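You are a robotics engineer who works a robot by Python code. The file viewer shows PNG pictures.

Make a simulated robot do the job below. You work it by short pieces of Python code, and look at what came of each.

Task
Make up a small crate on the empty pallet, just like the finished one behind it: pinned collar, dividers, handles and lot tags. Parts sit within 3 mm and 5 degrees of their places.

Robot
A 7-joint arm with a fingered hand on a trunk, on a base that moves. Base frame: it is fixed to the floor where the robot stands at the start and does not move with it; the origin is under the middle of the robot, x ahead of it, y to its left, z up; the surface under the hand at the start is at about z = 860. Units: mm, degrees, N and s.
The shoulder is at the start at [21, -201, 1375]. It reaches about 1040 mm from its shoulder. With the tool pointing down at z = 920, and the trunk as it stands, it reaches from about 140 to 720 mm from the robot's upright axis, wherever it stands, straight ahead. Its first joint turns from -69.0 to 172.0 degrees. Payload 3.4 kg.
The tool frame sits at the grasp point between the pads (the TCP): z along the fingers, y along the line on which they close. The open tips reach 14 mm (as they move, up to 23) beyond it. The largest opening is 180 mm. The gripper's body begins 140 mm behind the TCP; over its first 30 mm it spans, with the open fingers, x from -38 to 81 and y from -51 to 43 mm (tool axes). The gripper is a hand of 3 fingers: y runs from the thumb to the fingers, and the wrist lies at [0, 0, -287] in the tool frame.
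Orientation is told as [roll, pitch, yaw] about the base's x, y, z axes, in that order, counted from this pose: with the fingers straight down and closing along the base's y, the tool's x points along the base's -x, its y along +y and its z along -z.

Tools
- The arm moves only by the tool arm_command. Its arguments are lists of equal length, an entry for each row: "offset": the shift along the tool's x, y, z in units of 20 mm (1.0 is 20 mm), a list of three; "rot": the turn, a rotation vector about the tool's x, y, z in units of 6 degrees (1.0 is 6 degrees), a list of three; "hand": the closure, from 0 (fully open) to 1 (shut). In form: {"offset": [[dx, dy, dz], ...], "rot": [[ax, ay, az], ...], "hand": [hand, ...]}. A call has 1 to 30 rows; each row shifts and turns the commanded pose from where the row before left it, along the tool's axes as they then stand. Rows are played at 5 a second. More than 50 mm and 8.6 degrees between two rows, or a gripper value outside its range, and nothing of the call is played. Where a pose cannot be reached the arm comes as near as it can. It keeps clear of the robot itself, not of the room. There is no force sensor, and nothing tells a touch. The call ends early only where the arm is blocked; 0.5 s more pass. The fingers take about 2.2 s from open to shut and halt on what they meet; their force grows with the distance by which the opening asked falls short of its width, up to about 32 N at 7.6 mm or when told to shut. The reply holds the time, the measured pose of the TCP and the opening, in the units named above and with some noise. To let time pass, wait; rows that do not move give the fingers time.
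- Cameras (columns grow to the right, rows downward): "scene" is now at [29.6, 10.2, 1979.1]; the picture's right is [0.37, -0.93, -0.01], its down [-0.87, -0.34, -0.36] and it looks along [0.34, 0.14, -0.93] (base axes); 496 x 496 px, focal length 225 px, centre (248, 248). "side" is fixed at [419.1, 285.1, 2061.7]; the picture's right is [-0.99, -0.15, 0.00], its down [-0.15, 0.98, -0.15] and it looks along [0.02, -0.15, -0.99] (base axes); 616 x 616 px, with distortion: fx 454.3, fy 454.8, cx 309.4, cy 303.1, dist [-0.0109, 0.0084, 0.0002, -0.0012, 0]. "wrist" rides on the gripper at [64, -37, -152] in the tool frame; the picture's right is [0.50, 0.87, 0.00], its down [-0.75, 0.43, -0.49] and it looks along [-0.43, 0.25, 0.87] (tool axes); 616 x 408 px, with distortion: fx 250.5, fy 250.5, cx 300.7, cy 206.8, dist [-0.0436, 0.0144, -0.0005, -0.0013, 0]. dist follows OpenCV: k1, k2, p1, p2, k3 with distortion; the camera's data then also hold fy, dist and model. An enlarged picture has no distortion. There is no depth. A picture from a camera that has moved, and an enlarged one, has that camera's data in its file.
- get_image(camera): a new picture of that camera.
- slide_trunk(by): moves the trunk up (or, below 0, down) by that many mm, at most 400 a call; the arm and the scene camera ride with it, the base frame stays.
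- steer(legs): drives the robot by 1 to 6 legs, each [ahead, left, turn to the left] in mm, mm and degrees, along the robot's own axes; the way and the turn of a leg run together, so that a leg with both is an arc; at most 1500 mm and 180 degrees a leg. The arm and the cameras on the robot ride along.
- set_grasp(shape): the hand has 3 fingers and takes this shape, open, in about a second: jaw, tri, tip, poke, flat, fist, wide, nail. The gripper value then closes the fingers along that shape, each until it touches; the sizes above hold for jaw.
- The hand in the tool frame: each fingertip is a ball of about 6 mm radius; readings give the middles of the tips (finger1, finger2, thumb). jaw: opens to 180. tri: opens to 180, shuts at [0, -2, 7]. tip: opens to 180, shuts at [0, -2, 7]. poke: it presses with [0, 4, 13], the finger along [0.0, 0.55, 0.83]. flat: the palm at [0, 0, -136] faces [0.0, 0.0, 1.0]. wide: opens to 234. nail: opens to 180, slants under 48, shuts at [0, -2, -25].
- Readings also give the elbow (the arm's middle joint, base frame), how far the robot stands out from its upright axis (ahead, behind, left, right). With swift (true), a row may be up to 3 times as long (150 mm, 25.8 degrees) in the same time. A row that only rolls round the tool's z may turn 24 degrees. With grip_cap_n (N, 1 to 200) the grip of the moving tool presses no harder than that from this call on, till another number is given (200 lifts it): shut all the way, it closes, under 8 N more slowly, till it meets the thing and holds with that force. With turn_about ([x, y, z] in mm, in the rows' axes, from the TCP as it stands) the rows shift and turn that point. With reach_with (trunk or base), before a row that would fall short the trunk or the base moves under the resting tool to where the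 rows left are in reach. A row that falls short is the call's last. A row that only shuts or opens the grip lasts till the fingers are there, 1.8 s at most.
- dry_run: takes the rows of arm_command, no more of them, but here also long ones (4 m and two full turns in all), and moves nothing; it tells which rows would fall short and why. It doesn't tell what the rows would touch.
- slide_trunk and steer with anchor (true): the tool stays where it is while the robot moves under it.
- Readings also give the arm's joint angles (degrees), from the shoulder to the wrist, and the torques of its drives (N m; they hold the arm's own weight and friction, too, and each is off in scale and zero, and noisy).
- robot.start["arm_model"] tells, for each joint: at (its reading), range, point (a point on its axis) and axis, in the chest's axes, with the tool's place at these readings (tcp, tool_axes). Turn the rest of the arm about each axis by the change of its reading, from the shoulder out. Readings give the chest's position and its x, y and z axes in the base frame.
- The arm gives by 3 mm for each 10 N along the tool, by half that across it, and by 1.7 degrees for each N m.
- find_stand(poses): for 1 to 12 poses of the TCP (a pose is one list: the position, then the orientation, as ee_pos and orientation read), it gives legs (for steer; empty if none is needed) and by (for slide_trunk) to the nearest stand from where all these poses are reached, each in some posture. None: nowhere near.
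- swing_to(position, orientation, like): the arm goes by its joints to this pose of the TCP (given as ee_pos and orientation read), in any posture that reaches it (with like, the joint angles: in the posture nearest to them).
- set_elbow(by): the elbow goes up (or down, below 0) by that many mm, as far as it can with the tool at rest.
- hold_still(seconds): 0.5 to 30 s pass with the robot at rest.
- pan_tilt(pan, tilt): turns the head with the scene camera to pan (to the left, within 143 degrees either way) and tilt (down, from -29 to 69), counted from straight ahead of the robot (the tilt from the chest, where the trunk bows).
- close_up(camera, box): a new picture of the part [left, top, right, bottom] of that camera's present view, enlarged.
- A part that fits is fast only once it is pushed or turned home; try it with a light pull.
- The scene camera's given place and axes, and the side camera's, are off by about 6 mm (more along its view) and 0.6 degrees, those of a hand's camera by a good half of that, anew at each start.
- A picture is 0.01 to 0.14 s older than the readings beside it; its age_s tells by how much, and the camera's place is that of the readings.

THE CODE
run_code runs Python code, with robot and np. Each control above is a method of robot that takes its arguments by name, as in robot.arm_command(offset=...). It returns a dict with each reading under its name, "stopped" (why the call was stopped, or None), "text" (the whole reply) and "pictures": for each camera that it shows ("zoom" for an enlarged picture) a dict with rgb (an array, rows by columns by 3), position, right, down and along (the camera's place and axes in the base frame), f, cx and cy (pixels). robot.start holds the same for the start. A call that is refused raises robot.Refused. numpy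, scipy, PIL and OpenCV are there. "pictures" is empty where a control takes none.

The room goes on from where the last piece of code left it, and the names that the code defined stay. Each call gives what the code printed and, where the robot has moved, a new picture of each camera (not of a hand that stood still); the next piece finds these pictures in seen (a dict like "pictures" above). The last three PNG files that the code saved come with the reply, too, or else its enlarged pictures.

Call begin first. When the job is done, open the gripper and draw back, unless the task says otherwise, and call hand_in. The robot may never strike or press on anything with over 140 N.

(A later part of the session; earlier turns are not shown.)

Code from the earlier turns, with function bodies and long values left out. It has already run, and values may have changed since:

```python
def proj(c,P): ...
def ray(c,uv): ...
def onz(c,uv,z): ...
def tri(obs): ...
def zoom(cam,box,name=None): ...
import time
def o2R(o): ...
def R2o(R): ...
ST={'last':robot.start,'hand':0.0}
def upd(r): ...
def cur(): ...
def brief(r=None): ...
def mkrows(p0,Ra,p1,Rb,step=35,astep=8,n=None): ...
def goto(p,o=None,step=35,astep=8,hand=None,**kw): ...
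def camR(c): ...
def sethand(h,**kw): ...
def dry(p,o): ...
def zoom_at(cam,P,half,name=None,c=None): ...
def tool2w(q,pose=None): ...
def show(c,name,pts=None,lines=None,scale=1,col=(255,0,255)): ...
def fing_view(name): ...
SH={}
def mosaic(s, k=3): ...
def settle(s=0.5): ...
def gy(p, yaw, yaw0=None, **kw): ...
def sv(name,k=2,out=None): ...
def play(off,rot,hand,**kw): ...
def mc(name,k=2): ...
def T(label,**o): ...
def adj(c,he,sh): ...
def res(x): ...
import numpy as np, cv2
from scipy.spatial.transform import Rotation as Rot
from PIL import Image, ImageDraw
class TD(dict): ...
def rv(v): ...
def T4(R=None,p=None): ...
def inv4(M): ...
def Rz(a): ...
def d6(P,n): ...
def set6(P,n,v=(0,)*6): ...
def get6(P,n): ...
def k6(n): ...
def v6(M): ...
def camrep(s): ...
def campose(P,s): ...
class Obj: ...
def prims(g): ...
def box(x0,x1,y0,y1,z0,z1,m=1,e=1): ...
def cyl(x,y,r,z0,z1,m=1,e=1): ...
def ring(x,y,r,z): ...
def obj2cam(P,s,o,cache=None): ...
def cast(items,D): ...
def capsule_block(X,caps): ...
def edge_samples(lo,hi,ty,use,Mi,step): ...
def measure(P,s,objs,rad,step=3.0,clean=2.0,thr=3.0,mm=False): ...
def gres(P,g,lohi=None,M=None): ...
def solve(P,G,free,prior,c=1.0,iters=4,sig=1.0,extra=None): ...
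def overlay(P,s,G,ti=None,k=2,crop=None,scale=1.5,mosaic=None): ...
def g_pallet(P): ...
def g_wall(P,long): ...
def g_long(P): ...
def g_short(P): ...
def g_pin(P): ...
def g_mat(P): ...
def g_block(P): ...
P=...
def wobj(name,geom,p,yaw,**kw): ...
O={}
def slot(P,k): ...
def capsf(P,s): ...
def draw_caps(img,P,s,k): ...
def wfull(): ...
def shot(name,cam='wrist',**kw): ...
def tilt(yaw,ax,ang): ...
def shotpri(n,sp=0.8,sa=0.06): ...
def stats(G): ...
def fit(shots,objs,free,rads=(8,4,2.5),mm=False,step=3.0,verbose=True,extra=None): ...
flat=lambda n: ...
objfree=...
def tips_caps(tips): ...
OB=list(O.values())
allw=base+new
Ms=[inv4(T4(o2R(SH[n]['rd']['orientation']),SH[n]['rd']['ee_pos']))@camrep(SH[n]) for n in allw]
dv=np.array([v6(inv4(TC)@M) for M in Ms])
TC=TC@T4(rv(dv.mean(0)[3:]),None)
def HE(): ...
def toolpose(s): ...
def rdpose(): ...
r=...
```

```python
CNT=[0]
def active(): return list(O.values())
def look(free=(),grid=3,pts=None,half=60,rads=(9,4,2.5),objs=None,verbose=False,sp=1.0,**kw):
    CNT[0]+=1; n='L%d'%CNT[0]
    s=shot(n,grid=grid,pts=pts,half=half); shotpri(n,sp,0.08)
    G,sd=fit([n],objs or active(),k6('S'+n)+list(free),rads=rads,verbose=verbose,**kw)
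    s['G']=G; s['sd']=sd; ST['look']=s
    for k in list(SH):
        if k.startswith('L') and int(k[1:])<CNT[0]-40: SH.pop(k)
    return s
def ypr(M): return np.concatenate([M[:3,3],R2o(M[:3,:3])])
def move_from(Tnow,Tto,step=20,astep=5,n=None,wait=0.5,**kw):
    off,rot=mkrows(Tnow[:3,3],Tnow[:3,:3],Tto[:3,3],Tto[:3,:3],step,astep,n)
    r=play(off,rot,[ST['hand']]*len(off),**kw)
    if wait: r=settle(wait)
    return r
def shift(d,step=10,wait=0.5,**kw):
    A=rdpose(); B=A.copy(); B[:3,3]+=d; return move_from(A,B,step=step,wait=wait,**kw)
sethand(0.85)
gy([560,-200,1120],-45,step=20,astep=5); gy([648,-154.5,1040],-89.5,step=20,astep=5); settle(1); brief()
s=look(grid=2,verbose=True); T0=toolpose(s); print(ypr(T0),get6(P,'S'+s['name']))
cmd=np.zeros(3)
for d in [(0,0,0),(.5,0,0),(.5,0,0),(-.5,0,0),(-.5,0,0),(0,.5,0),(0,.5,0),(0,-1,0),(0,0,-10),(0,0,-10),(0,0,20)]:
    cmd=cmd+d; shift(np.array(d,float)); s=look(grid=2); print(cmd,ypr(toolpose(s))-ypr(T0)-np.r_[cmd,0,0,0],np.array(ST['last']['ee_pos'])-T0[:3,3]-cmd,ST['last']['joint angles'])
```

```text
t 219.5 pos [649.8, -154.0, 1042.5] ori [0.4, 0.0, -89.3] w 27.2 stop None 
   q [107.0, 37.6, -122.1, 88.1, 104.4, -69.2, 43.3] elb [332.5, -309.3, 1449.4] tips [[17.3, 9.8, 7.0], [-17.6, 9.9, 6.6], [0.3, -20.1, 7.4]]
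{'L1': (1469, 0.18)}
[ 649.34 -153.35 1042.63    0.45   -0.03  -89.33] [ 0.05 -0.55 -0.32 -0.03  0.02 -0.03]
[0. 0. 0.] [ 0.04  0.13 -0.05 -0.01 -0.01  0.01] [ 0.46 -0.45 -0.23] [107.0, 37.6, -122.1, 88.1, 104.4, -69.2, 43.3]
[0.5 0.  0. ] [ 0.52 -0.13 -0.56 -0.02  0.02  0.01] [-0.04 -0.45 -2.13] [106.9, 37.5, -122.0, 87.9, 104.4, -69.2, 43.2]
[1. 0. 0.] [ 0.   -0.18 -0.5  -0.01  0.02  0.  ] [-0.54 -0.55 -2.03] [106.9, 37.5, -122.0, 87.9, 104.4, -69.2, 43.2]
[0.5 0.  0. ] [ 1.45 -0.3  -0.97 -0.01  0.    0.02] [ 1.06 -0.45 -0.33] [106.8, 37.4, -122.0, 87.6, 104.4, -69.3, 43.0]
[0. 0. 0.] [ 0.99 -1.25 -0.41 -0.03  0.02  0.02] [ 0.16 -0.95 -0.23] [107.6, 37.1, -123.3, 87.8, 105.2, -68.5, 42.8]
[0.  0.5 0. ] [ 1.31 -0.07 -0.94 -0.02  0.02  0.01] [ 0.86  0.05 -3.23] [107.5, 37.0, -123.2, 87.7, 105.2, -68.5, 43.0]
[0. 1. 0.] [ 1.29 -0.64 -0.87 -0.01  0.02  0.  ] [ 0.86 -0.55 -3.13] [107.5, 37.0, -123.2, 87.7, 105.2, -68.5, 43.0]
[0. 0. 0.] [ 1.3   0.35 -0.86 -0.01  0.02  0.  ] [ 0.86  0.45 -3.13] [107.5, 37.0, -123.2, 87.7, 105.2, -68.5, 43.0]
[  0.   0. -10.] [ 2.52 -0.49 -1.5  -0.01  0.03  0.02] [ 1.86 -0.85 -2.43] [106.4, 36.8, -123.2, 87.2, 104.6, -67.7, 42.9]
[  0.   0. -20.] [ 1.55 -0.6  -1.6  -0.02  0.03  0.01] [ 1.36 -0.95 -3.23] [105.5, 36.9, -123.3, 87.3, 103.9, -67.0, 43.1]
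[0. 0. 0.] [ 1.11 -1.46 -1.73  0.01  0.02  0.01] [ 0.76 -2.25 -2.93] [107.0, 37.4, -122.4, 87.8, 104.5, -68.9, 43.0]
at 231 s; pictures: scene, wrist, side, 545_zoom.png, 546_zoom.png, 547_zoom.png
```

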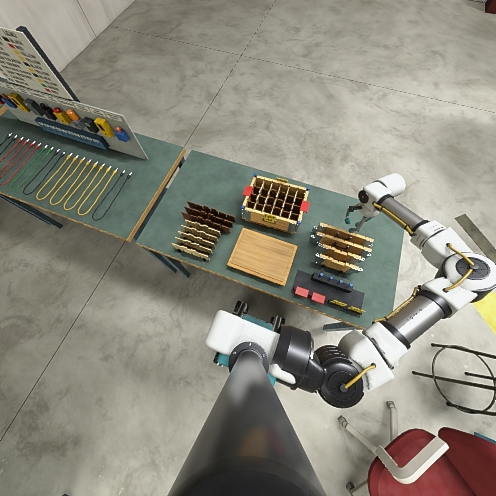

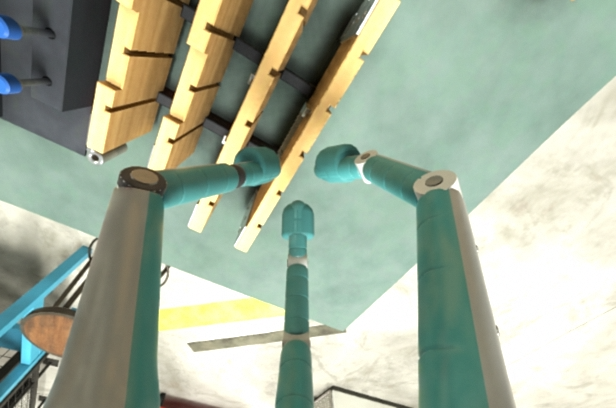

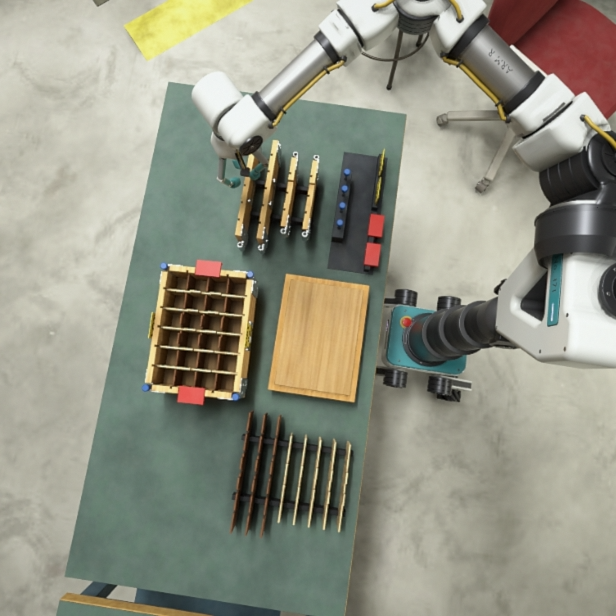

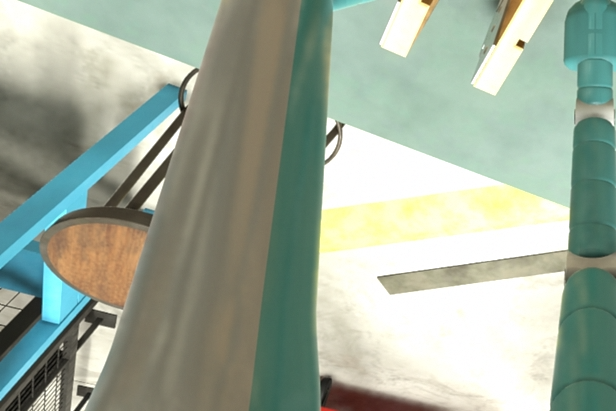

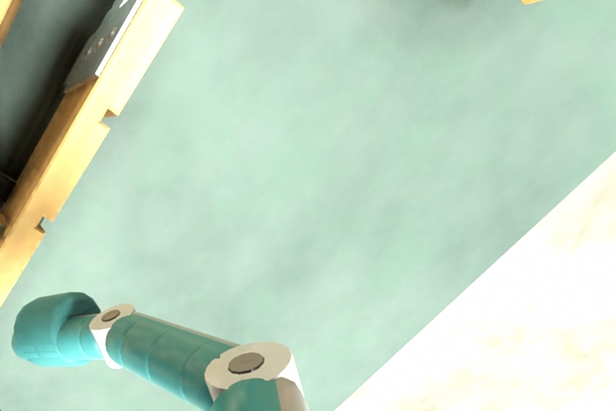

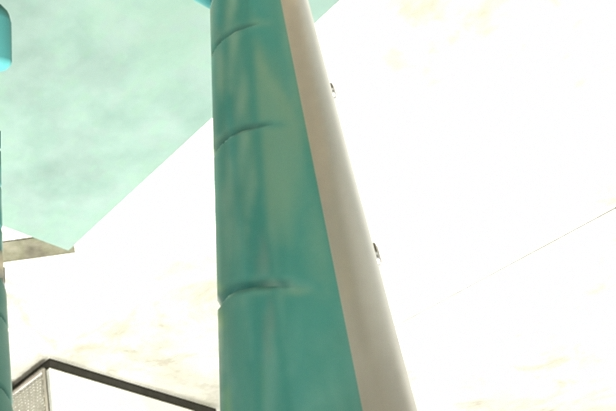

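```python
def tiny(): Image.new('RGB',(8,8)).save('z.png')
def qlook():
    CNT[0]+=1; n='L%d'%CNT[0]
    s=shot(n); s['pics'].append(zoom('wrist',[60,0,400,225])); shotpri(n,1,.08)
    fit([n],[O[k] for k in('SW1','SW2','LW1','LW2','rails')],k6('S'+n),rads=(6,2.5),verbose=False,step=5); SH.pop(n); return s
def test(seq,**kw):
    T0=toolpose(qlook()); cmd=np.zeros(3)
    for d in seq:
        cmd=cmd+d; shift(np.array(d,float),**kw); s=qlook(); r=ST['last']
        print(cmd,(ypr(toolpose(s))-ypr(T0)-np.r_[cmd,0,0,0])[:3],r['joint angles'],r['chest position'],r['t'])
test([(0,0,-3)]*7+[(0,0,21)]+[(0,0,-3)]*3+[(.5,0,-2)]*3+[(0,.5,-2)]*3+[(-1.5,-1.5,21)])
tiny()
```

```text
[ 0.  0. -3.] [0.69 0.86 0.44] [106.7, 37.3, -122.4, 87.6, 104.4, -68.8, 43.0] [6.4, 100.0, 1371.6] 232.4
[ 0.  0. -6.] [0.24 0.72 0.42] [106.4, 37.3, -122.4, 87.6, 104.2, -68.5, 43.1] [6.4, 100.0, 1371.6] 233.5
[ 0.  0. -9.] [1.45 1.4  0.19] [106.0, 37.1, -122.4, 87.3, 104.1, -68.3, 43.0] [6.4, 100.0, 1371.6] 234.7
[  0.   0. -12.] [1.35 0.79 0.69] [105.8, 37.1, -122.4, 87.2, 103.9, -68.1, 43.0] [6.4, 100.0, 1371.6] 235.7
[  0.   0. -15.] [1.11 0.4  1.34] [105.6, 37.2, -122.4, 87.2, 103.8, -68.0, 43.1] [6.4, 100.0, 1371.6] 236.8
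[  0.   0. -18.] [0.71 0.91 1.89] [105.3, 37.2, -122.5, 87.3, 103.6, -67.8, 43.2] [6.4, 100.0, 1371.6] 237.9
[  0.   0. -21.] [0.49 1.22 1.4 ] [106.1, 36.6, -123.9, 87.3, 104.4, -66.8, 43.0] [7.3, 99.4, 1369.3] 239.0
[0. 0. 0.] [-0.23  1.16  0.15] [107.6, 37.2, -123.0, 87.9, 105.1, -68.8, 43.0] [7.1, 99.3, 1369.3] 240.4
[ 0.  0. -3.] [-0.47  1.45  0.49] [107.3, 37.2, -123.0, 87.9, 104.9, -68.5, 43.1] [7.2, 99.3, 1369.3] 241.5
[ 0.  0. -6.] [-0.41  0.19  0.5 ] [107.1, 37.3, -123.0, 87.8, 104.7, -68.3, 43.0] [7.2, 99.3, 1369.3] 242.5
[ 0.  0. -9.] [-0.71 -0.13  0.54] [106.8, 37.3, -123.1, 87.8, 104.5, -68.1, 43.1] [7.2, 99.3, 1369.3] 243.7
[  0.5   0.  -11. ] [-0.44  0.79  0.75] [106.5, 37.1, -123.0, 87.6, 104.4, -68.0, 43.1] [7.2, 99.4, 1369.3] 244.7
[  1.   0. -13.] [-1.35  1.18  0.25] [106.3, 37.1, -123.1, 87.7, 104.2, -67.8, 43.2] [7.2, 99.3, 1369.3] 245.8
[  1.5   0.  -15. ] [-0.5   0.01  0.72] [106.1, 37.0, -123.0, 87.3, 104.2, -67.7, 42.9] [7.3, 99.3, 1369.3] 246.8
[  1.5   0.5 -17. ] [ 0.24 -0.35  0.59] [105.8, 36.9, -123.0, 87.0, 104.1, -67.6, 42.8] [7.2, 99.4, 1369.3] 247.9
[  1.5   1.  -19. ] [-0.45 -0.1   0.42] [105.6, 36.9, -123.0, 87.2, 104.0, -67.4, 43.1] [7.2, 99.4, 1369.3] 249.1
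[  1.5   1.5 -21. ] [-0.38  0.43  0.25] [105.4, 36.8, -123.0, 87.1, 103.8, -67.3, 43.2] [7.2, 99.4, 1369.3] 250.4
[0. 0. 0.] [-1.17  0.33  1.58] [107.6, 37.3, -123.1, 88.1, 105.0, -68.6, 43.0] [6.2, 98.9, 1371.1] 252.0
at 252 s; pictures: scene, wrist, side, z.png
```

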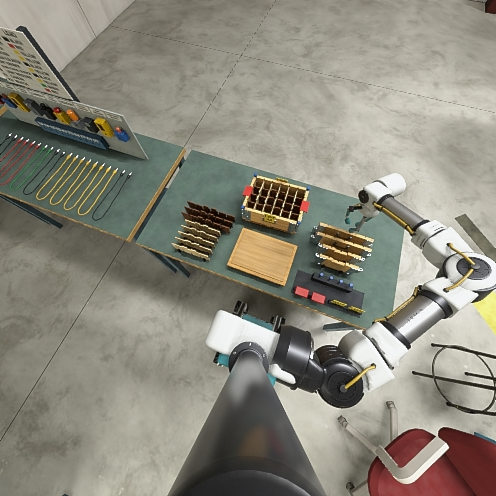

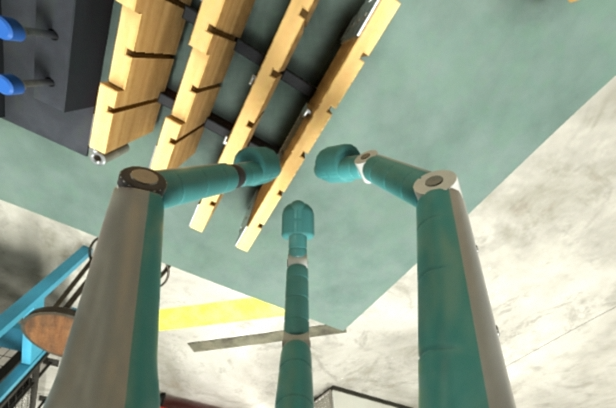

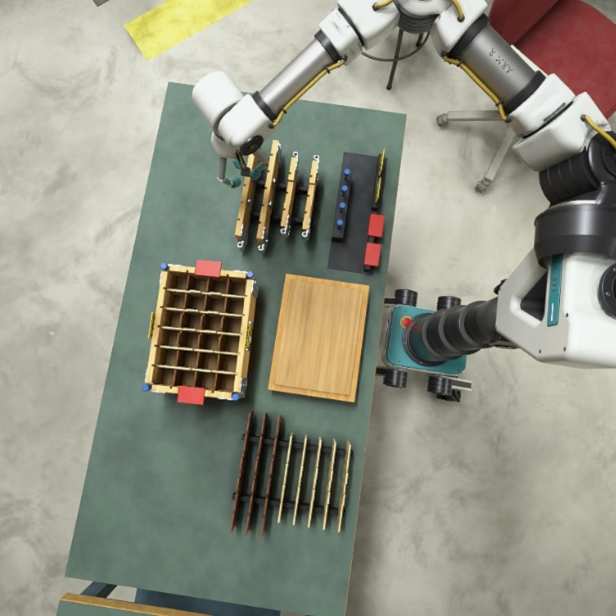

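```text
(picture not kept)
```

```python
def rows_w(ds,wait=0.5,**kw):
    R=cur()[1]; off=[(R.T@np.array(d,float)/20).tolist() for d in ds]
    r=play(off,[[0,0,0]]*len(off),[ST['hand']]*len(off),**kw)
    return settle(wait) if wait else r
def trial(name,f,n=8):
    T0=toolpose(qlook()); E=[];ts=[]
    for i in range(n):
        sg=-1 if i%2==0 else 1; t0=ST['last']['t']
        rows_w(f(sg)); ts.append(ST['last']['t']-t0)
        E.append(toolpose(qlook())[:3,3]-T0[:3,3]-np.array([0,0,-3 if sg<0 else 0]))
    E=np.array(E); print(name,'step sd',np.diff(E,axis=0).std(0),'t',np.round(ts,1)); print(E.T)
trial('one',lambda s:[(0,0,3*s)])
trial('slow',lambda s:[(0,0,.3*s)]*10)
trial('trail',lambda s:[(0,0,3*s)]+[(0,0,0)]*10)
tiny()
```

```text
one step sd [0.26 0.38 0.3 ] t [1.  1.1 1.  1.  1.2 1.1 1.1 1.1]
[[ 1.21  0.78  0.42  0.23  0.08  0.48  0.15 -0.18]
 [-0.32 -0.11  0.33  0.07  1.06  1.19  1.45  1.3 ]
 [-0.1  -0.48 -0.99 -1.13 -0.97 -0.85 -1.38 -1.21]]
slow step sd [0.33 0.82 0.66] t [2.6 2.7 2.6 2.5 2.6 2.8 2.6 2.8]
[[ 0.45  0.78  0.9   1.12  0.41  0.74  0.75  0.94]
 [-0.22 -1.36 -1.59 -1.57 -0.94 -1.63 -0.57 -1.91]
 [ 1.07  0.47  0.6  -0.36  0.66  0.47  1.06  0.45]]
trail step sd [0.46 0.5  0.71] t [2.7 2.8 2.8 2.8 2.8 2.8 2.8 2.8]
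[[ 0.23 -0.04 -0.1   0.7   0.41  0.03  0.79  1.09]
 [ 1.18  1.46  0.52  0.26  0.69  1.16  1.74  1.76]
 [ 0.21 -0.27 -0.17  0.69  1.15 -0.27  0.26  0.17]]
at 304 s; pictures: scene, wrist, side, z.png
```

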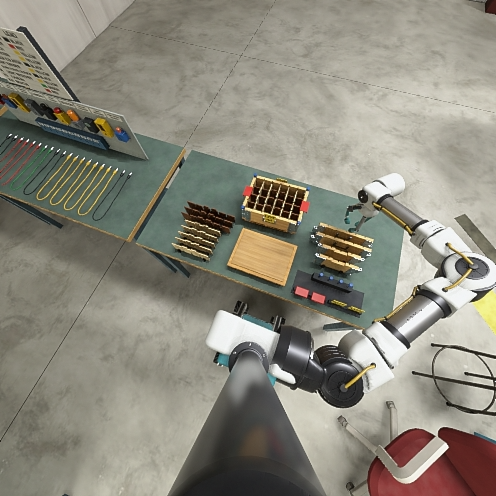

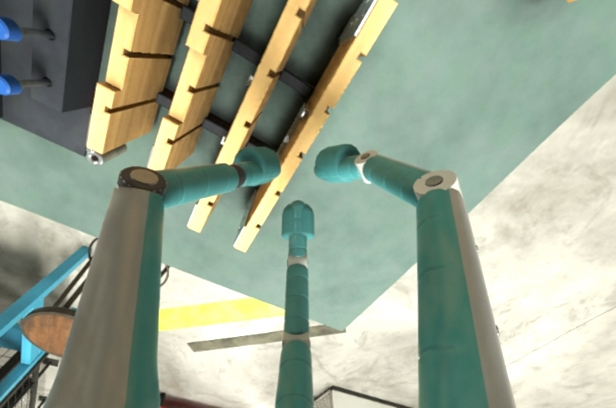

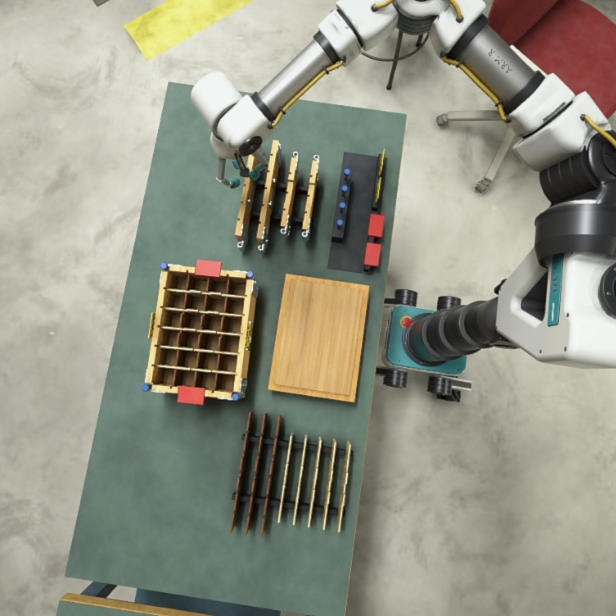

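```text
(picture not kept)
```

```python
def grasp_T(Mo,side,yc,ztop_local,depth,along=0):
    # side=+1: thumb on the part's -x (outer) face; the part's mid-plane lies at tool y=yc; its top at tool z=-depth
    ex=Mo[:3,0].copy(); ex[2]=0; ex/=np.linalg.norm(ex)
    ty=ex*side; tz=np.array([0,0,-1.]); tx=np.cross(ty,tz); R=np.stack([tx,ty,tz],1)
    top=(Mo@[0,along,ztop_local,1])[:3]
    return T4(R,top-R@np.array([0,yc,-depth]))
def up(T,dz): T=T.copy(); T[2,3]+=dz; return T
def terr(Tn,Tt):
    return np.r_[Tt[:3,3]-Tn[:3,3],np.degrees(Rot.from_matrix(Tt[:3,:3]@Tn[:3,:3].T).as_rotvec())]
def servo_tool(Tt,tol=0.7,atol=0.25,n=4,grid=2,step=10,**kw):
    for i in range(n):
        s=look(grid=grid,**kw); Tn=toolpose(s); e=terr(Tn,Tt); print('  err',e)
        if np.abs(e[:2]).max()<tol and abs(e[2])<1.5*tol+.3 and np.abs(e[3:]).max()<atol: break
        if i<n-1: move_from(Tn,Tt,step=step)
    return s
def sm(s,name='a0',k=2,G=True,crop=None):
    Image.fromarray(overlay(P,s,s['G'] if G else [],k=k,mosaic=mosaic,crop=crop)).save(name+'.png')
sethand(0.8); settle()
Tg=grasp_T(O['LW2'].pose(P),1,-6.5,P['H'],12); print(ypr(Tg))
s=servo_tool(up(Tg,42)); brief(); sm(s,crop=(200,0,1000,600))
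```

```text
[ 657.71 -154.37  953.8     0.      0.    -89.5 ]
  err [  6.51  -1.04 -46.14   0.01   0.45  -0.18]
  err [ 0.43  0.05 -1.07  0.06 -0.21 -0.18]
t 307.1 pos [657.2, -154.8, 995.9] ori [-0.3, 0.0, -89.3] w 35.6 stop None 
   q [102.9, 35.1, -123.7, 83.9, 104.2, -65.8, 41.6] elb [347.5, -297.1, 1425.4] tips [[21.0, 11.8, 6.8], [-20.8, 12.1, 7.4], [-0.3, -24.4, 6.9]]
at 307 s; pictures: scene, wrist, side, a0.png
```

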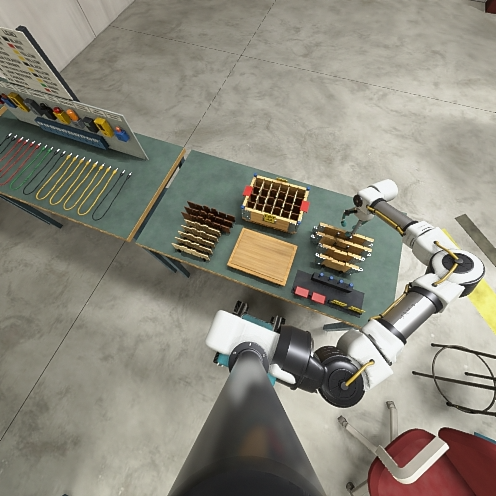

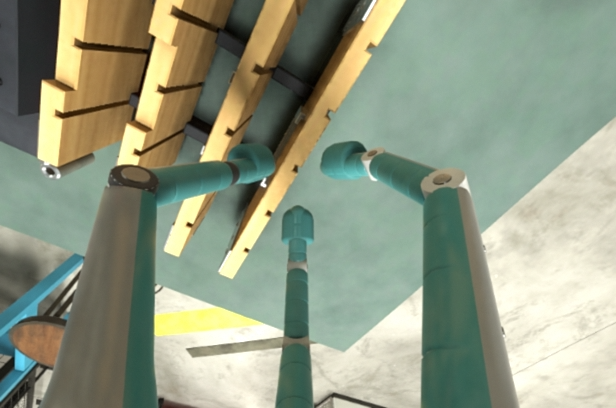

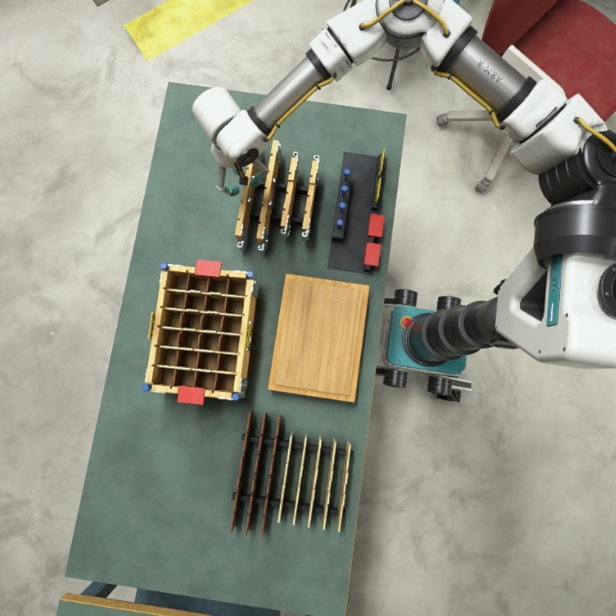

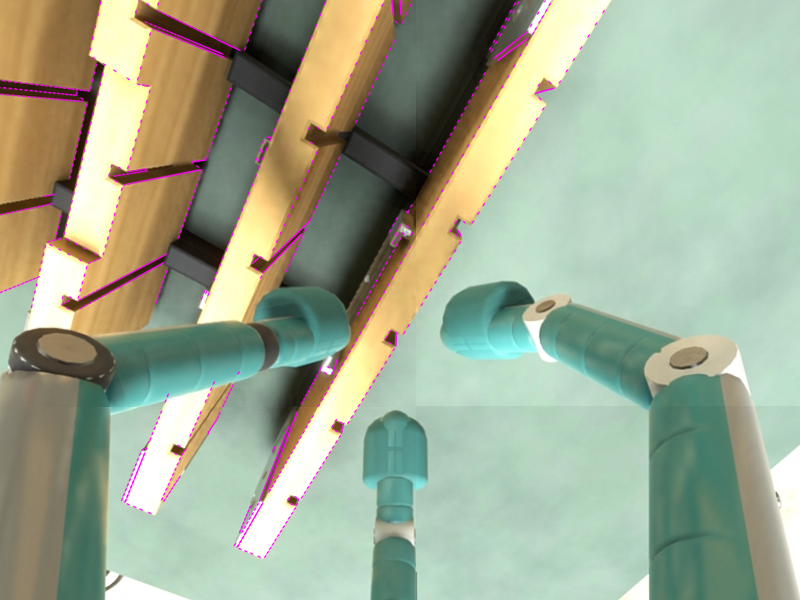

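```python
def draw_tips(img,s,f,cx,cy):
    M=inv4(HE())
    for t,az in zip(s['rd']['fingertips'],[30,150,270]):
        e=np.array([np.cos(np.radians(az)),np.sin(np.radians(az)),0])
        for c,r,col in((np.array(t),6,(255,255,0)),):
            c=M[:3,:3]@c+M[:3,3]
            cv2.circle(img,(int(f*c[0]/c[2]+cx),int(f*c[1]/c[2]+cy)),int(f*r/c[2]),col,1,cv2.LINE_AA)
    return img
def closeview(s,name='a1',box=(215,115,385,265)):
    p=zoom('wrist',box); s['pics'].append(p)
    G=measure(P,s,active(),2.5); img=overlay(P,s,G,ti=len(s['pics'])-1,scale=1.5)
    Image.fromarray(draw_tips(img,s,p['f']*1.5,p['cx']*1.5,p['cy']*1.5)).save(name+'.png')
move_from(toolpose(s),up(Tg,26),step=6)
s=look(grid=2); print(terr(toolpose(s),Tg)); closeview(s); brief()
```

```text
[ -0.37   0.79 -25.16  -0.18   0.12   0.33]
t 308.6 pos [657.7, -156.4, 978.7] ori [0.0, 0.2, -89.8] w 35.7 stop None 
   q [101.1, 35.1, -123.7, 83.3, 103.1, -64.2, 42.2] elb [346.6, -297.3, 1414.9] tips [[21.0, 11.8, 6.8], [-20.8, 12.1, 7.4], [-0.3, -24.4, 6.9]]
at 309 s; pictures: scene, wrist, side, a1.png
```

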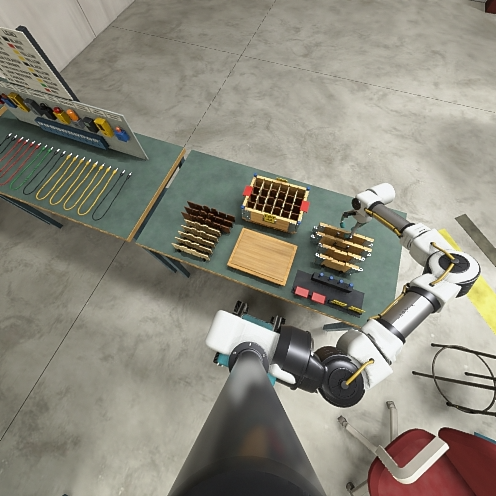

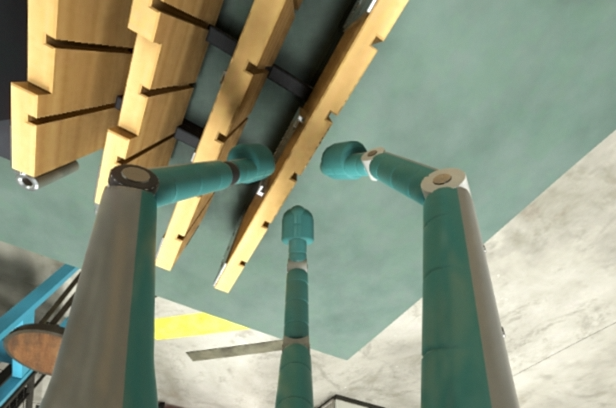

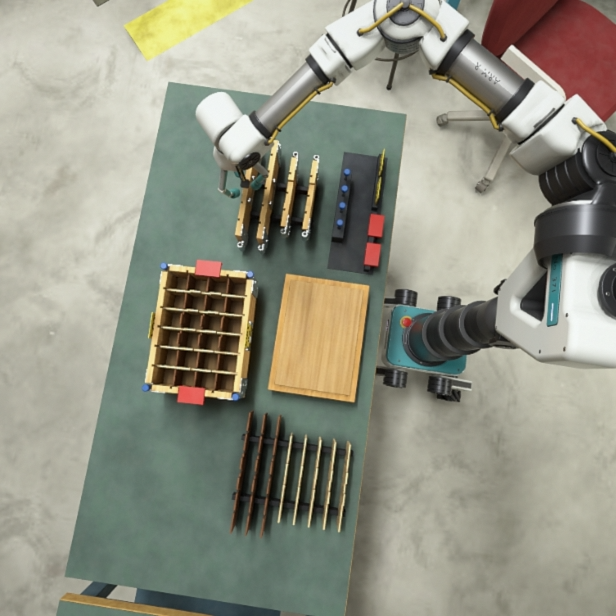

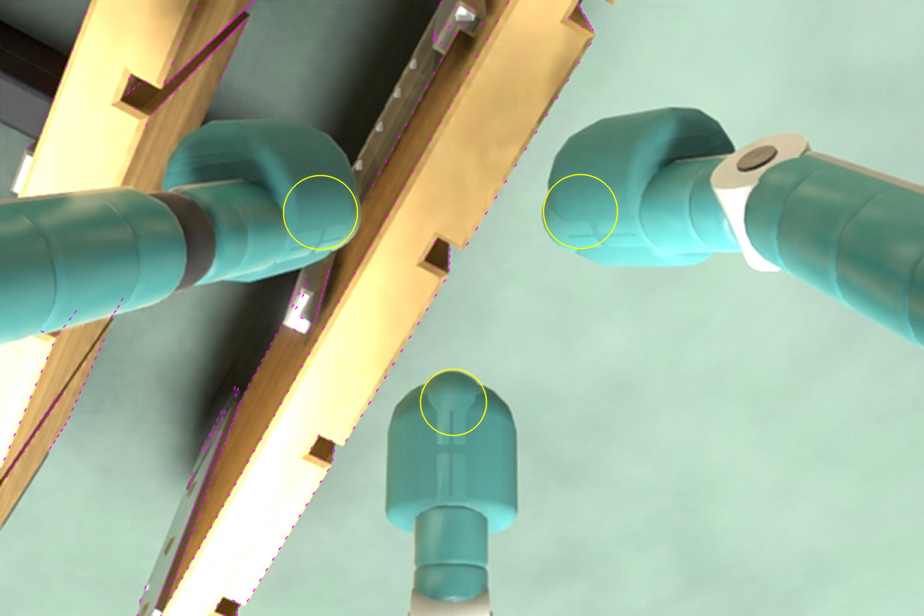

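```python
move_from(toolpose(s),Tg,step=5)
s=look(free=k6('LW2'),grid=2); print(terr(toolpose(s),Tg),v6(O['LW2'].pose(P))); brief()
r=sethand(1.0); r=settle(1); brief()
s=look(free=k6('LW2'),grid=3); print(terr(toolpose(s),Tg),v6(O['LW2'].pose(P)))
print('in tool',ypr(inv4(toolpose(s))@O['LW2'].pose(P)))
closeview(s)
```

```text
[ 0.73  0.59 -0.44 -0.23  0.07 -0.16] [ 651.27 -154.47  877.23   -0.02   -0.11    0.47]
t 310.7 pos [656.5, -155.0, 952.5] ori [0.0, 0.3, -89.3] w 35.7 stop None 
   q [98.5, 34.6, -123.7, 82.3, 101.8, -62.5, 41.8] elb [351.8, -293.3, 1399.4] tips [[21.0, 11.8, 6.8], [-20.8, 12.1, 7.4], [-0.3, -24.4, 6.9]]
t 313.1 pos [656.5, -154.8, 953.7] ori [0.1, 0.2, -89.4] w 14.2 stop None 
   q [98.5, 34.7, -123.8, 82.4, 101.6, -62.3, 42.0] elb [351.8, -293.3, 1399.4] tips [[2.1, 4.8, 6.6], [-3.8, 4.7, 6.0], [0.4, -15.7, 6.5]]
[ 0.41  0.72  0.58 -0.2   0.14 -0.12] [ 650.93 -153.84  878.29    0.69   -0.09    0.97]
in tool [  1.07  -6.55  74.91  -0.5    0.04 -90.35]
at 313 s; pictures: scene, wrist, side, a1.png
```

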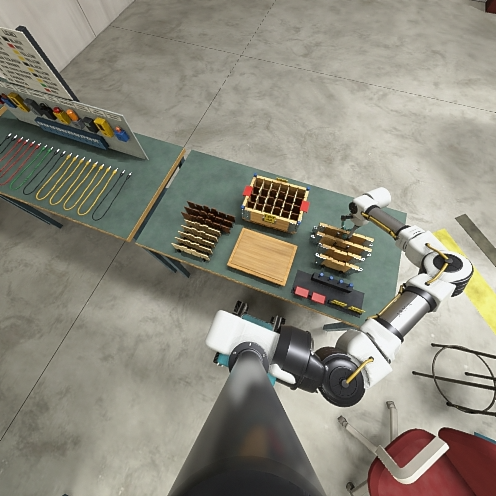

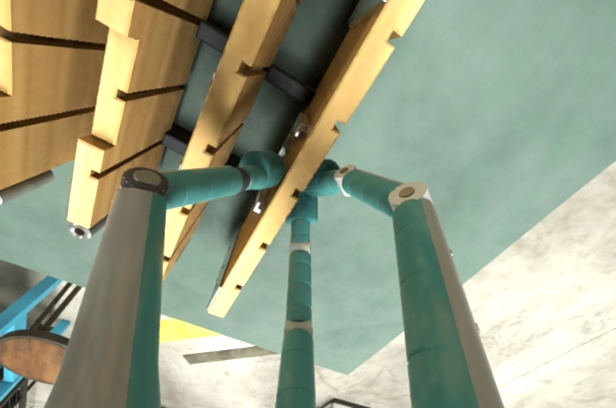

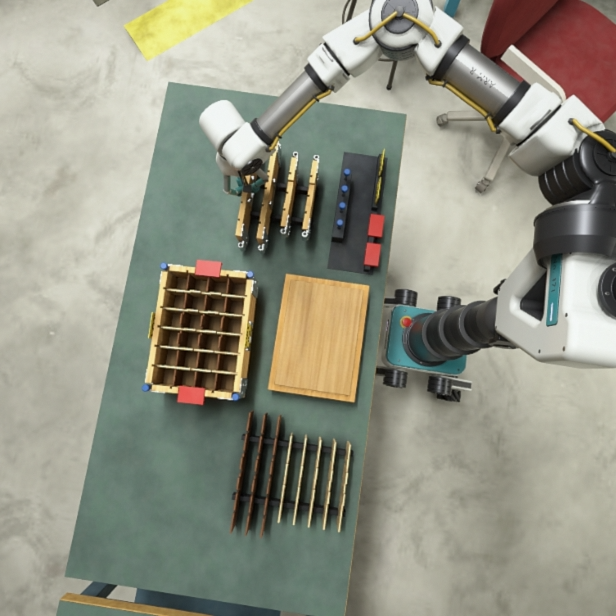

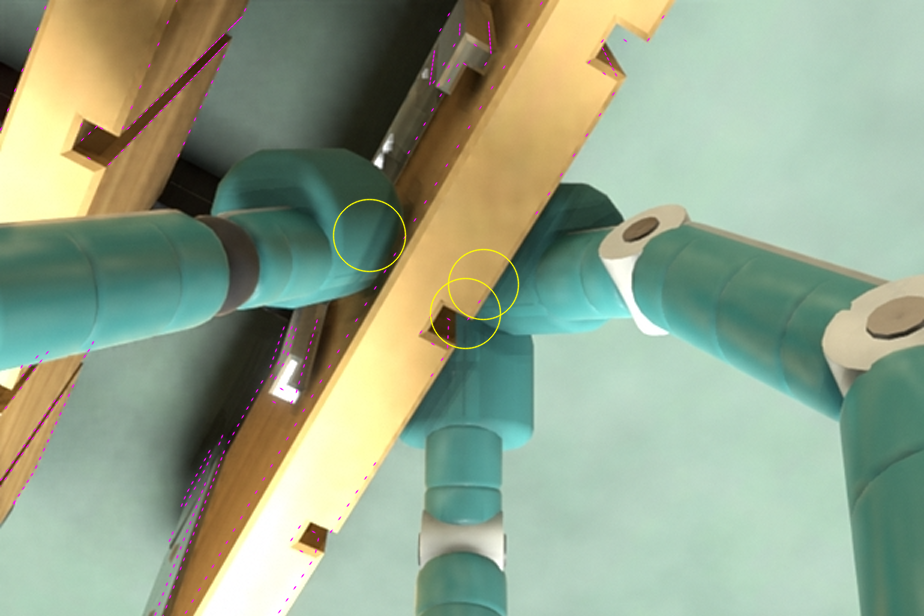

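```python
sethand(0.8); settle(1)
def look(free=(),grid=3,pts=None,half=60,rads=(3,1.5,0.8),objs=None,verbose=False,sp=1.0,boxes=(),**kw):
    CNT[0]+=1; n='L%d'%CNT[0]
    s=shot(n,grid=grid,pts=pts,half=half); shotpri(n,sp,0.08)
    for b in boxes: s['pics'].append(zoom('wrist',b))
    G,sd=fit([n],objs or active(),k6('S'+n)+list(free),rads=rads,mm=True,verbose=verbose,**kw)
    s['G']=G; s['sd']=sd; ST['look']=s
    for k in list(SH):
        if k[0]=='L' and int(k[1:])<CNT[0]-40: SH.pop(k)
    return s
def gstat(s,names=None):
    return {g['o'].name:(len(g['r']),round(float(np.median(np.abs(g['r']))),2),round(float(np.mean(np.abs(g['r'])<1)),2)) for g in s['G'] if 'r' in g and len(g['r'])>10 and(names is None or g['o'].name in names)}
s=look(free=k6('LW2'),grid=2); print(v6(O['LW2'].pose(P)),gstat(s))
Tg=grasp_T(O['LW2'].pose(P),1,-5,P['H'],12)
s=servo_tool(Tg,tol=.6,n=3)
for h in(0.89,0.925):
    sethand(h); settle(1); brief()
    s=look(free=k6('LW2'),grid=3); print(terr(toolpose(s),Tg),v6(O['LW2'].pose(P)),gstat(s))
    print('in tool',v6(inv4(toolpose(s))@O['LW2'].pose(P)@T4(None,[0,0,P['H']-19]))[:3])
closeview(s)
```

```text
[ 651.46 -154.32  877.12   -0.03   -0.11    1.09] {'SW1': (159, 0.12, 0.97), 'SW2': (314, 0.18, 0.91), 'LW1': (226, 0.13, 0.98), 'LW2': (426, 0.29, 0.93)}
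  err [-0.72  0.85  0.04 -0.2   0.06  0.44]
  err [ 0.15  0.22  0.1   0.37 -0.31 -0.06]
  err [ 0.42 -0.88 -0.03  0.14  0.12 -0.07]
t 320.0 pos [655.4, -153.5, 952.9] ori [0.0, -0.1, -88.8] w 20.2 stop None 
   q [98.6, 34.5, -123.8, 82.8, 101.3, -62.6, 42.0] elb [348.4, -292.2, 1402.2] tips [[9.0, 7.0, 6.2], [-8.7, 6.7, 7.0], [0.2, -16.4, 6.0]]
[ 0.47 -0.9   0.35  0.16  0.09 -0.08] [ 651.56 -154.25  877.05   -0.06   -0.31    1.11] {'SW1': (187, 0.36, 0.92), 'SW2': (384, 0.32, 0.86), 'LW1': (235, 0.18, 0.97), 'LW2': (449, 0.37, 0.86)}
in tool [-0.79 -4.66  6.72]
t 322.0 pos [655.1, -153.3, 953.3] ori [0.1, -0.1, -88.8] w 19.4 stop None 
   q [98.6, 34.6, -123.8, 82.9, 101.2, -62.5, 42.1] elb [347.9, -296.3, 1403.9] tips [[3.9, 5.2, 3.2], [-3.9, 5.3, 3.8], [-0.1, -15.8, 6.5]]
[ 0.16 -0.85  0.68  0.14  0.16 -0.08] [ 652.18 -152.56  874.62    1.46   -0.95    1.41] {'SW1': (182, 0.34, 0.92), 'SW2': (389, 0.33, 0.87), 'LW1': (237, 0.18, 0.98), 'LW2': (402, 1.06, 0.48)}
in tool [-0.92 -5.14  8.84]
at 322 s; pictures: scene, wrist, side, a1.png
```

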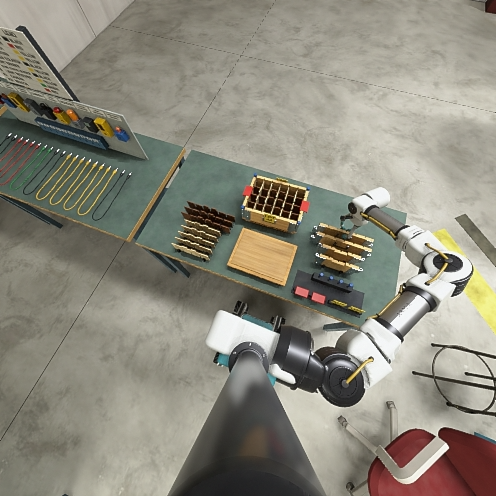

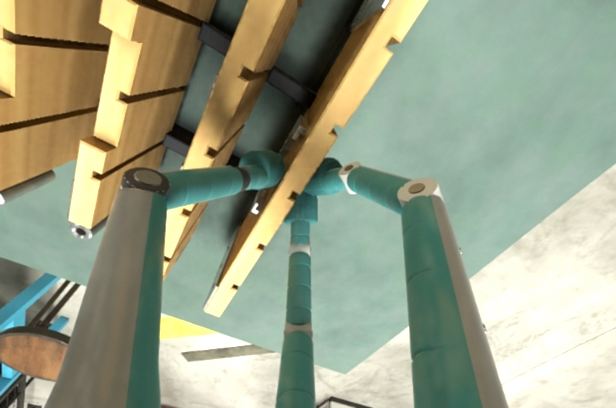

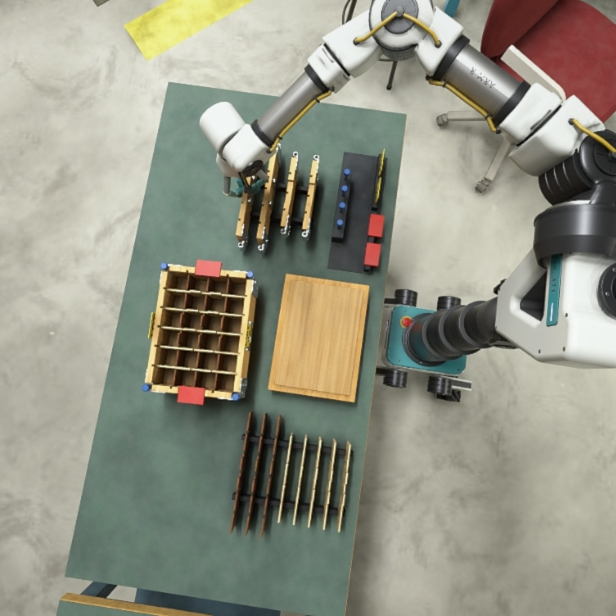

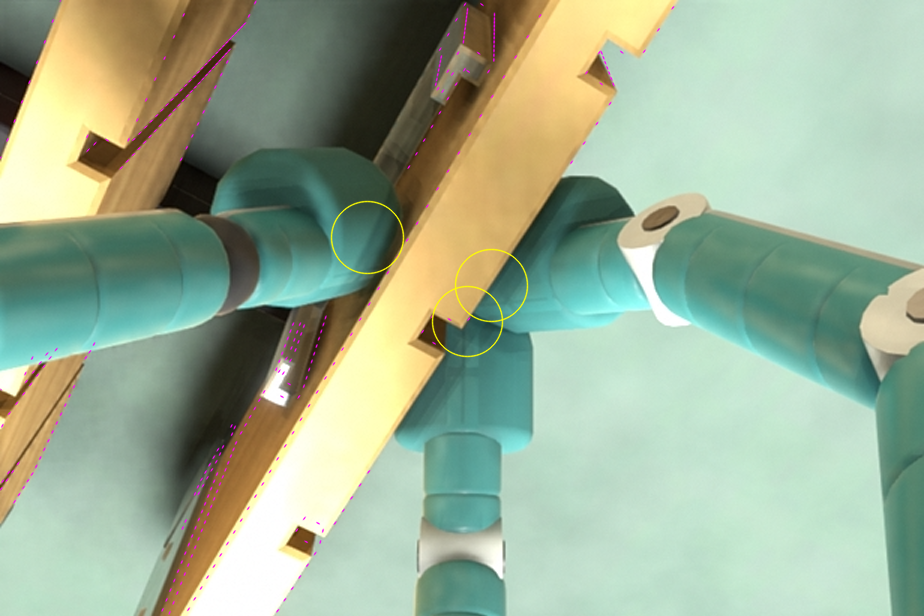

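```python
def score(G,name):
    gs=[g for g in G if g['o'].name==name]
    n=sum(len(g['allx']) for g in gs)
    return sum(float(np.sum(np.exp(-.5*(g['r']/0.8)**2))) for g in gs if 'r' in g)/max(n,1)
def only(name,objs=None):
    return [o if o.name==name else Obj(o.name,o.geom,o.pose,o.held,False) for o in (objs or active())]
def multistart(shots,name,starts,rads=(3,1.5,.8),step=4,verbose=False,free=None):
    base=get6(P,name); best=None; ob=only(name)
    for st in starts:
        set6(P,name,base+np.array(st))
        G,_=fit(shots,ob,free or k6(name),rads=rads,mm=True,step=step,verbose=False); sc=score(G,name)
        if verbose: print(st,get6(P,name),round(sc,2))
        if best is None or sc>best[0]: best=(sc,get6(P,name))
    set6(P,name,best[1]); return best[0]
set6(P,'LW2',[0.5,0.1,0.5,0,0,0.7])
t0=time.time()
print(multistart([s['name']],'LW2',[(0,0,z,0,b,0) for z in(0,3,6) for b in(-1.5,0,1.5)],verbose=True),time.time()-t0)
print(v6(O['LW2'].pose(P))); closeview(s)
```

```text
(0, 0, 0, 0, -1.5, 0) [ 0.79 -0.05 -1.46 -0.09 -0.71  0.57] 0.78
(0, 0, 0, 0, 0, 0) [ 0.8  -0.05 -1.46 -0.08 -0.72  0.57] 0.78
(0, 0, 0, 0, 1.5, 0) [ 0.95 -0.45 -1.92 -0.29  0.27  0.63] 0.32
(0, 0, 3, 0, -1.5, 0) [ 0.8  -0.09 -1.27 -0.09 -0.75  0.57] 0.75
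(0, 0, 3, 0, 0, 0) [ 0.8  -0.05 -1.45 -0.08 -0.72  0.57] 0.77
(0, 0, 3, 0, 1.5, 0) [0.58 0.24 2.7  0.22 0.86 0.64] 0.27
(0, 0, 6, 0, -1.5, 0) [ 0.81 -0.2  -0.76 -0.13 -0.82  0.58] 0.72
(0, 0, 6, 0, 0, 0) [ 0.41  0.42  3.76  0.31 -0.34  0.66] 0.46
(0, 0, 6, 0, 1.5, 0) [ 0.48 -0.64  5.4  -0.81  0.9   0.63] 0.26
0.7804659857456465 2.630645275115967
[ 651.09 -154.45  877.04   -0.09   -0.71    0.87]
at 322 s; pictures: a1.png
```

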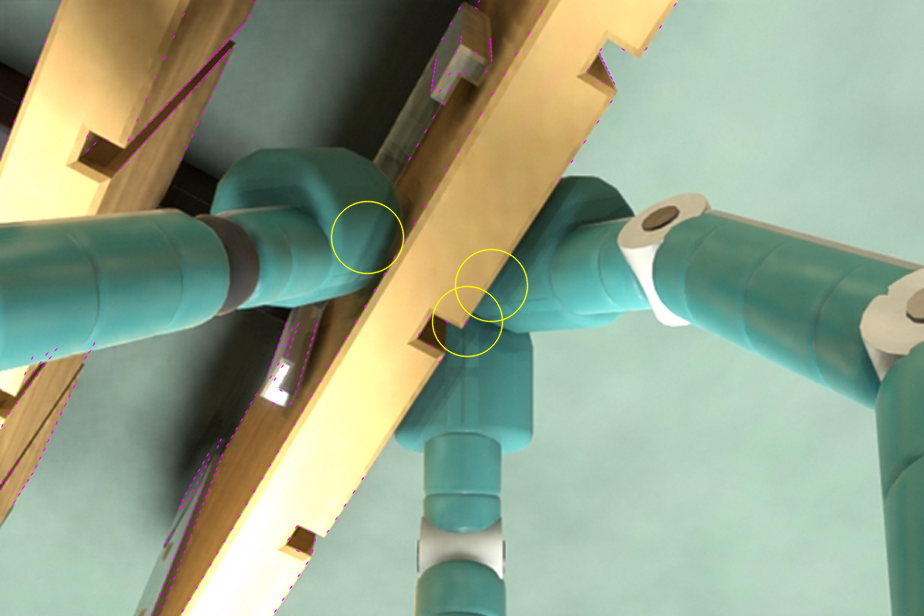

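```python
sethand(0.8); settle(1)
s=look(free=k6('LW2'),grid=2); print(multistart([s['name']],'LW2',[(0,0,0,0,b,0) for b in(0,.7)]),v6(O['LW2'].pose(P)))
Tg=grasp_T(O['LW2'].pose(P),1,-5.3,P['H'],12)
s=servo_tool(Tg,tol=.6,atol=.4,n=3)
sethand(1.0); settle(1); brief()
def attach(name,s):
    o=O[name]; B=inv4(campose(P,s))@o.pose(P); set6(P,name)
    O[name]=Obj(name,o.geom,lambda P,B=B,name=name:B@d6(P,name),held=True); ST['held']=name
def detach(name,s=None,M=None):
    o=O[name]; B=M if M is not None else campose(P,s)@o.pose(P); set6(P,name)
    O[name]=Obj(name,o.geom,lambda P,B=B,name=name:B@d6(P,name)); ST['held']=None
def wpose(name,s): 
    o=O[name]; return campose(P,s)@o.pose(P) if o.held else o.pose(P)
STARTS=[(0,0,0,0,0,0),(0,0,0,0,1.2,0),(0,0,0,0,-1.2,0),(0,0,0,0,0,1),(0,0,0,0,0,-1),(0,0,0,1.2,0,0),(0,0,0,-1.2,0,0),(0,0,2.5,0,0,0),(0,0,-2.5,0,0,0)]
def hlook(name=None,good=0.68,**kw):
    name=name or ST['held']
    # camera from the still things, then the part from several starts, then both
    o=O[name]; ob=[q if q.name!=name else Obj(name,o.geom,o.pose,o.held,False) for q in active()]
    s=look(objs=ob,**kw); b=get6(P,name)
    sc=multistart([s['name']],name,STARTS[:1])
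    if sc<good: set6(P,name,b); sc=multistart([s['name']],name,STARTS)
    s['G'],s['sd']=fit([s['name']],active(),k6('S'+s['name'])+k6(name),rads=(.8,),mm=True,verbose=False); s['sc']=sc
    return s
s=hlook('LW2'); print(s['sc'],v6(O['LW2'].pose(P)))
attach('LW2',s)
shift([0,0,30],step=5); brief()
s=hlook(); print(s['sc'],v6(wpose('LW2',s)),get6(P,'LW2'),gstat(s)); print({k:round(v,2) for k,v in s['sd'].items()})
sm(s,crop=(200,0,1000,700))
```

```text
0.8513603442567016 [ 651.03 -154.41  877.09   -0.02   -0.11    0.82]
  err [ 0.38 -1.03  0.07  0.14  0.1  -0.35]
  err [0.93 0.76 0.57 0.06 0.04 0.14]
  err [-0.23 -0.58 -0.51  0.09  0.06  0.15]
t 329.0 pos [655.1, -154.0, 952.5] ori [0.0, 0.1, -89.5] w 15.6 stop None 
   q [97.2, 34.4, -123.4, 82.0, 100.7, -62.1, 42.4] elb [353.8, -294.4, 1403.4] tips [[6.8, 6.5, 5.4], [0.3, 4.7, 5.4], [-0.4, -14.4, 5.5]]
0.772218764468335 [ 651.37 -154.56  877.04   -0.08    0.      1.31]
t 331.1 pos [656.0, -154.4, 983.8] ori [-0.1, -0.1, -89.3] w 15.7 stop None 
   q [99.8, 35.6, -122.1, 83.7, 101.3, -65.0, 42.6] elb [347.1, -300.7, 1419.2] tips [[6.9, 6.4, 4.7], [0.5, 5.2, 5.3], [-0.4, -14.4, 5.5]]
0.625816409254194 [ 650.92 -155.07  907.63   -0.31    0.44    3.15] [-0.34 -0.21 -0.05 -0.25  0.44  1.82] {'SW1': (327, 0.21, 0.91), 'SW2': (370, 0.19, 0.89), 'LW1': (254, 0.16, 0.96), 'LW2': (431, 0.51, 0.78), 'blk': (32, 0.91, 0.94)}
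{'SL75.x': np.float64(0.07), 'SL75.y': np.float64(0.11), 'SL75.z': np.float64(0.07), 'SL75.a': np.float64(0.03), 'SL75.b': np.float64(0.02), 'SL75.c': np.float64(0.02), 'LW2.x': np.float64(0.06), 'LW2.y': np.float64(0.12), 'LW2.z': np.float64(0.13), 'LW2.a': np.float64(0.09), 'LW2.b': np.float64(0.05), 'LW2.c': np.float64(0.02)}
at 331 s; pictures: scene, wrist, side, a0.png
```

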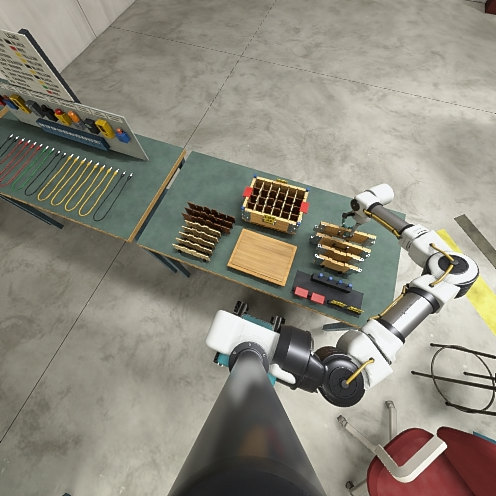

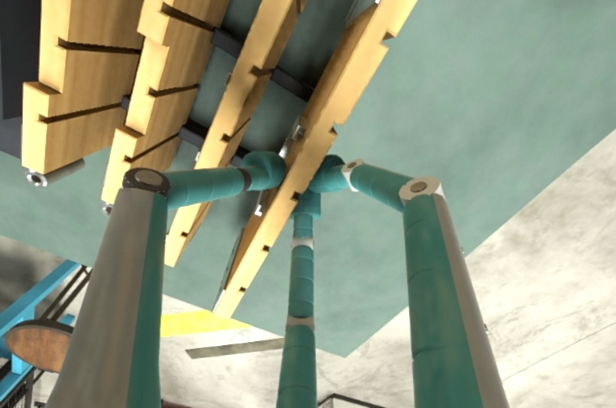

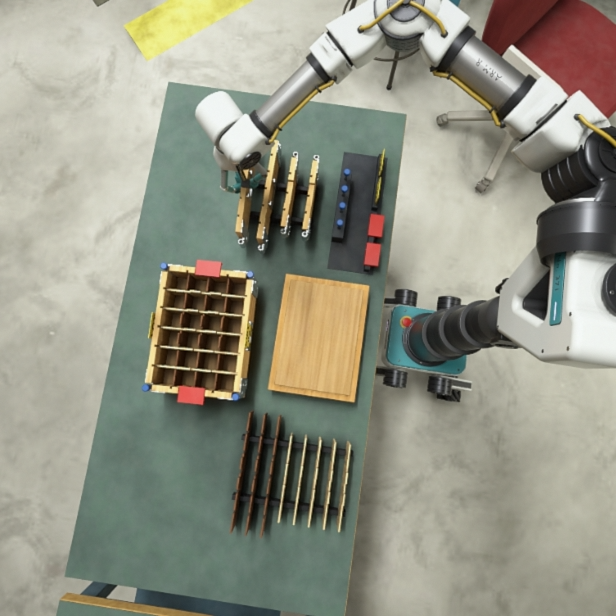

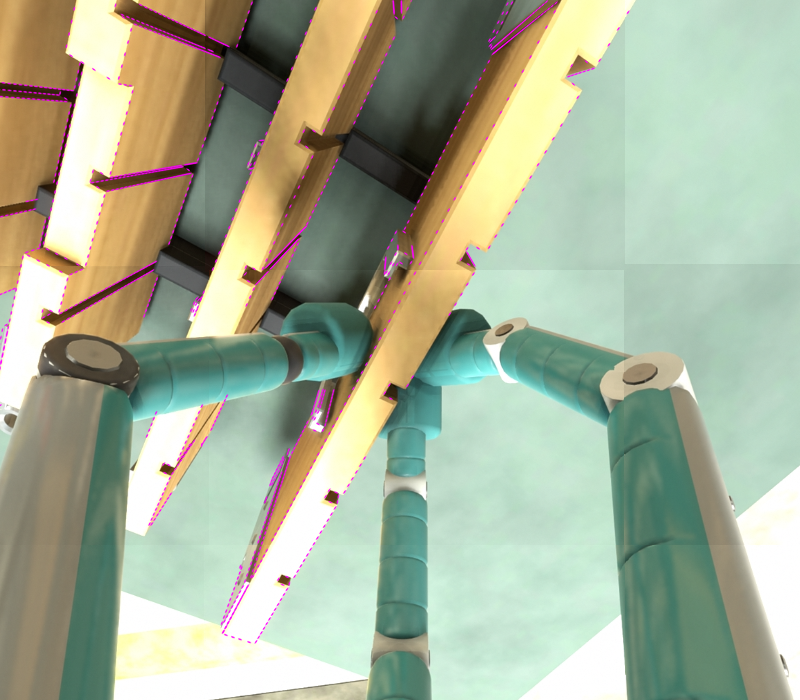

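```python
def part2tool(s,name,Mt): return Mt@inv4(wpose(name,s))@toolpose(s)
def PAL(): return O['pal'].pose(P)
shift([0,0,140],step=12,wait=0)
MF=PAL()@slot(P,'F')
Tt=part2tool(s,'LW2',MF@T4(None,[-2,0,0])); print(ypr(Tt))
gy([Tt[0,3],Tt[1,3],1125],R2o(Tt[:3,:3])[2],step=15,astep=5); settle(1); brief()
s=hlook(); print(s['sc'],terr(wpose('LW2',s),MF),get6(P,'LW2'),gstat(s))
sm(s)
```

```text
[508.44 194.2  982.78   0.5    0.25  87.99]
t 343.1 pos [508.1, 194.1, 1124.4] ori [-0.3, -0.2, 88.0] w 15.7 stop None 
   q [104.0, 13.0, -99.1, 103.4, 101.5, -81.2, -89.8] elb [390.4, -154.5, 1460.9] tips [[6.9, 6.4, 4.7], [0.3, 5.4, 5.2], [-0.4, -13.8, 5.5]]
0.7644707461085997 [  -3.53   -0.46 -140.65   -0.17    0.98   -0.78] [-0.26 -0.28 -1.13  0.03  0.68  2.58] {'pal': (302, 0.24, 0.99), 'LW2': (427, 0.32, 0.84), 'cN': (264, 0.37, 0.85), 'cF': (162, 0.1, 0.93), 'cL': (118, 0.22, 0.92), 'cpin2': (38, 0.31, 0.97), 'cpin3': (38, 0.19, 1.0)}
at 343 s; pictures: scene, wrist, side, a0.png
```

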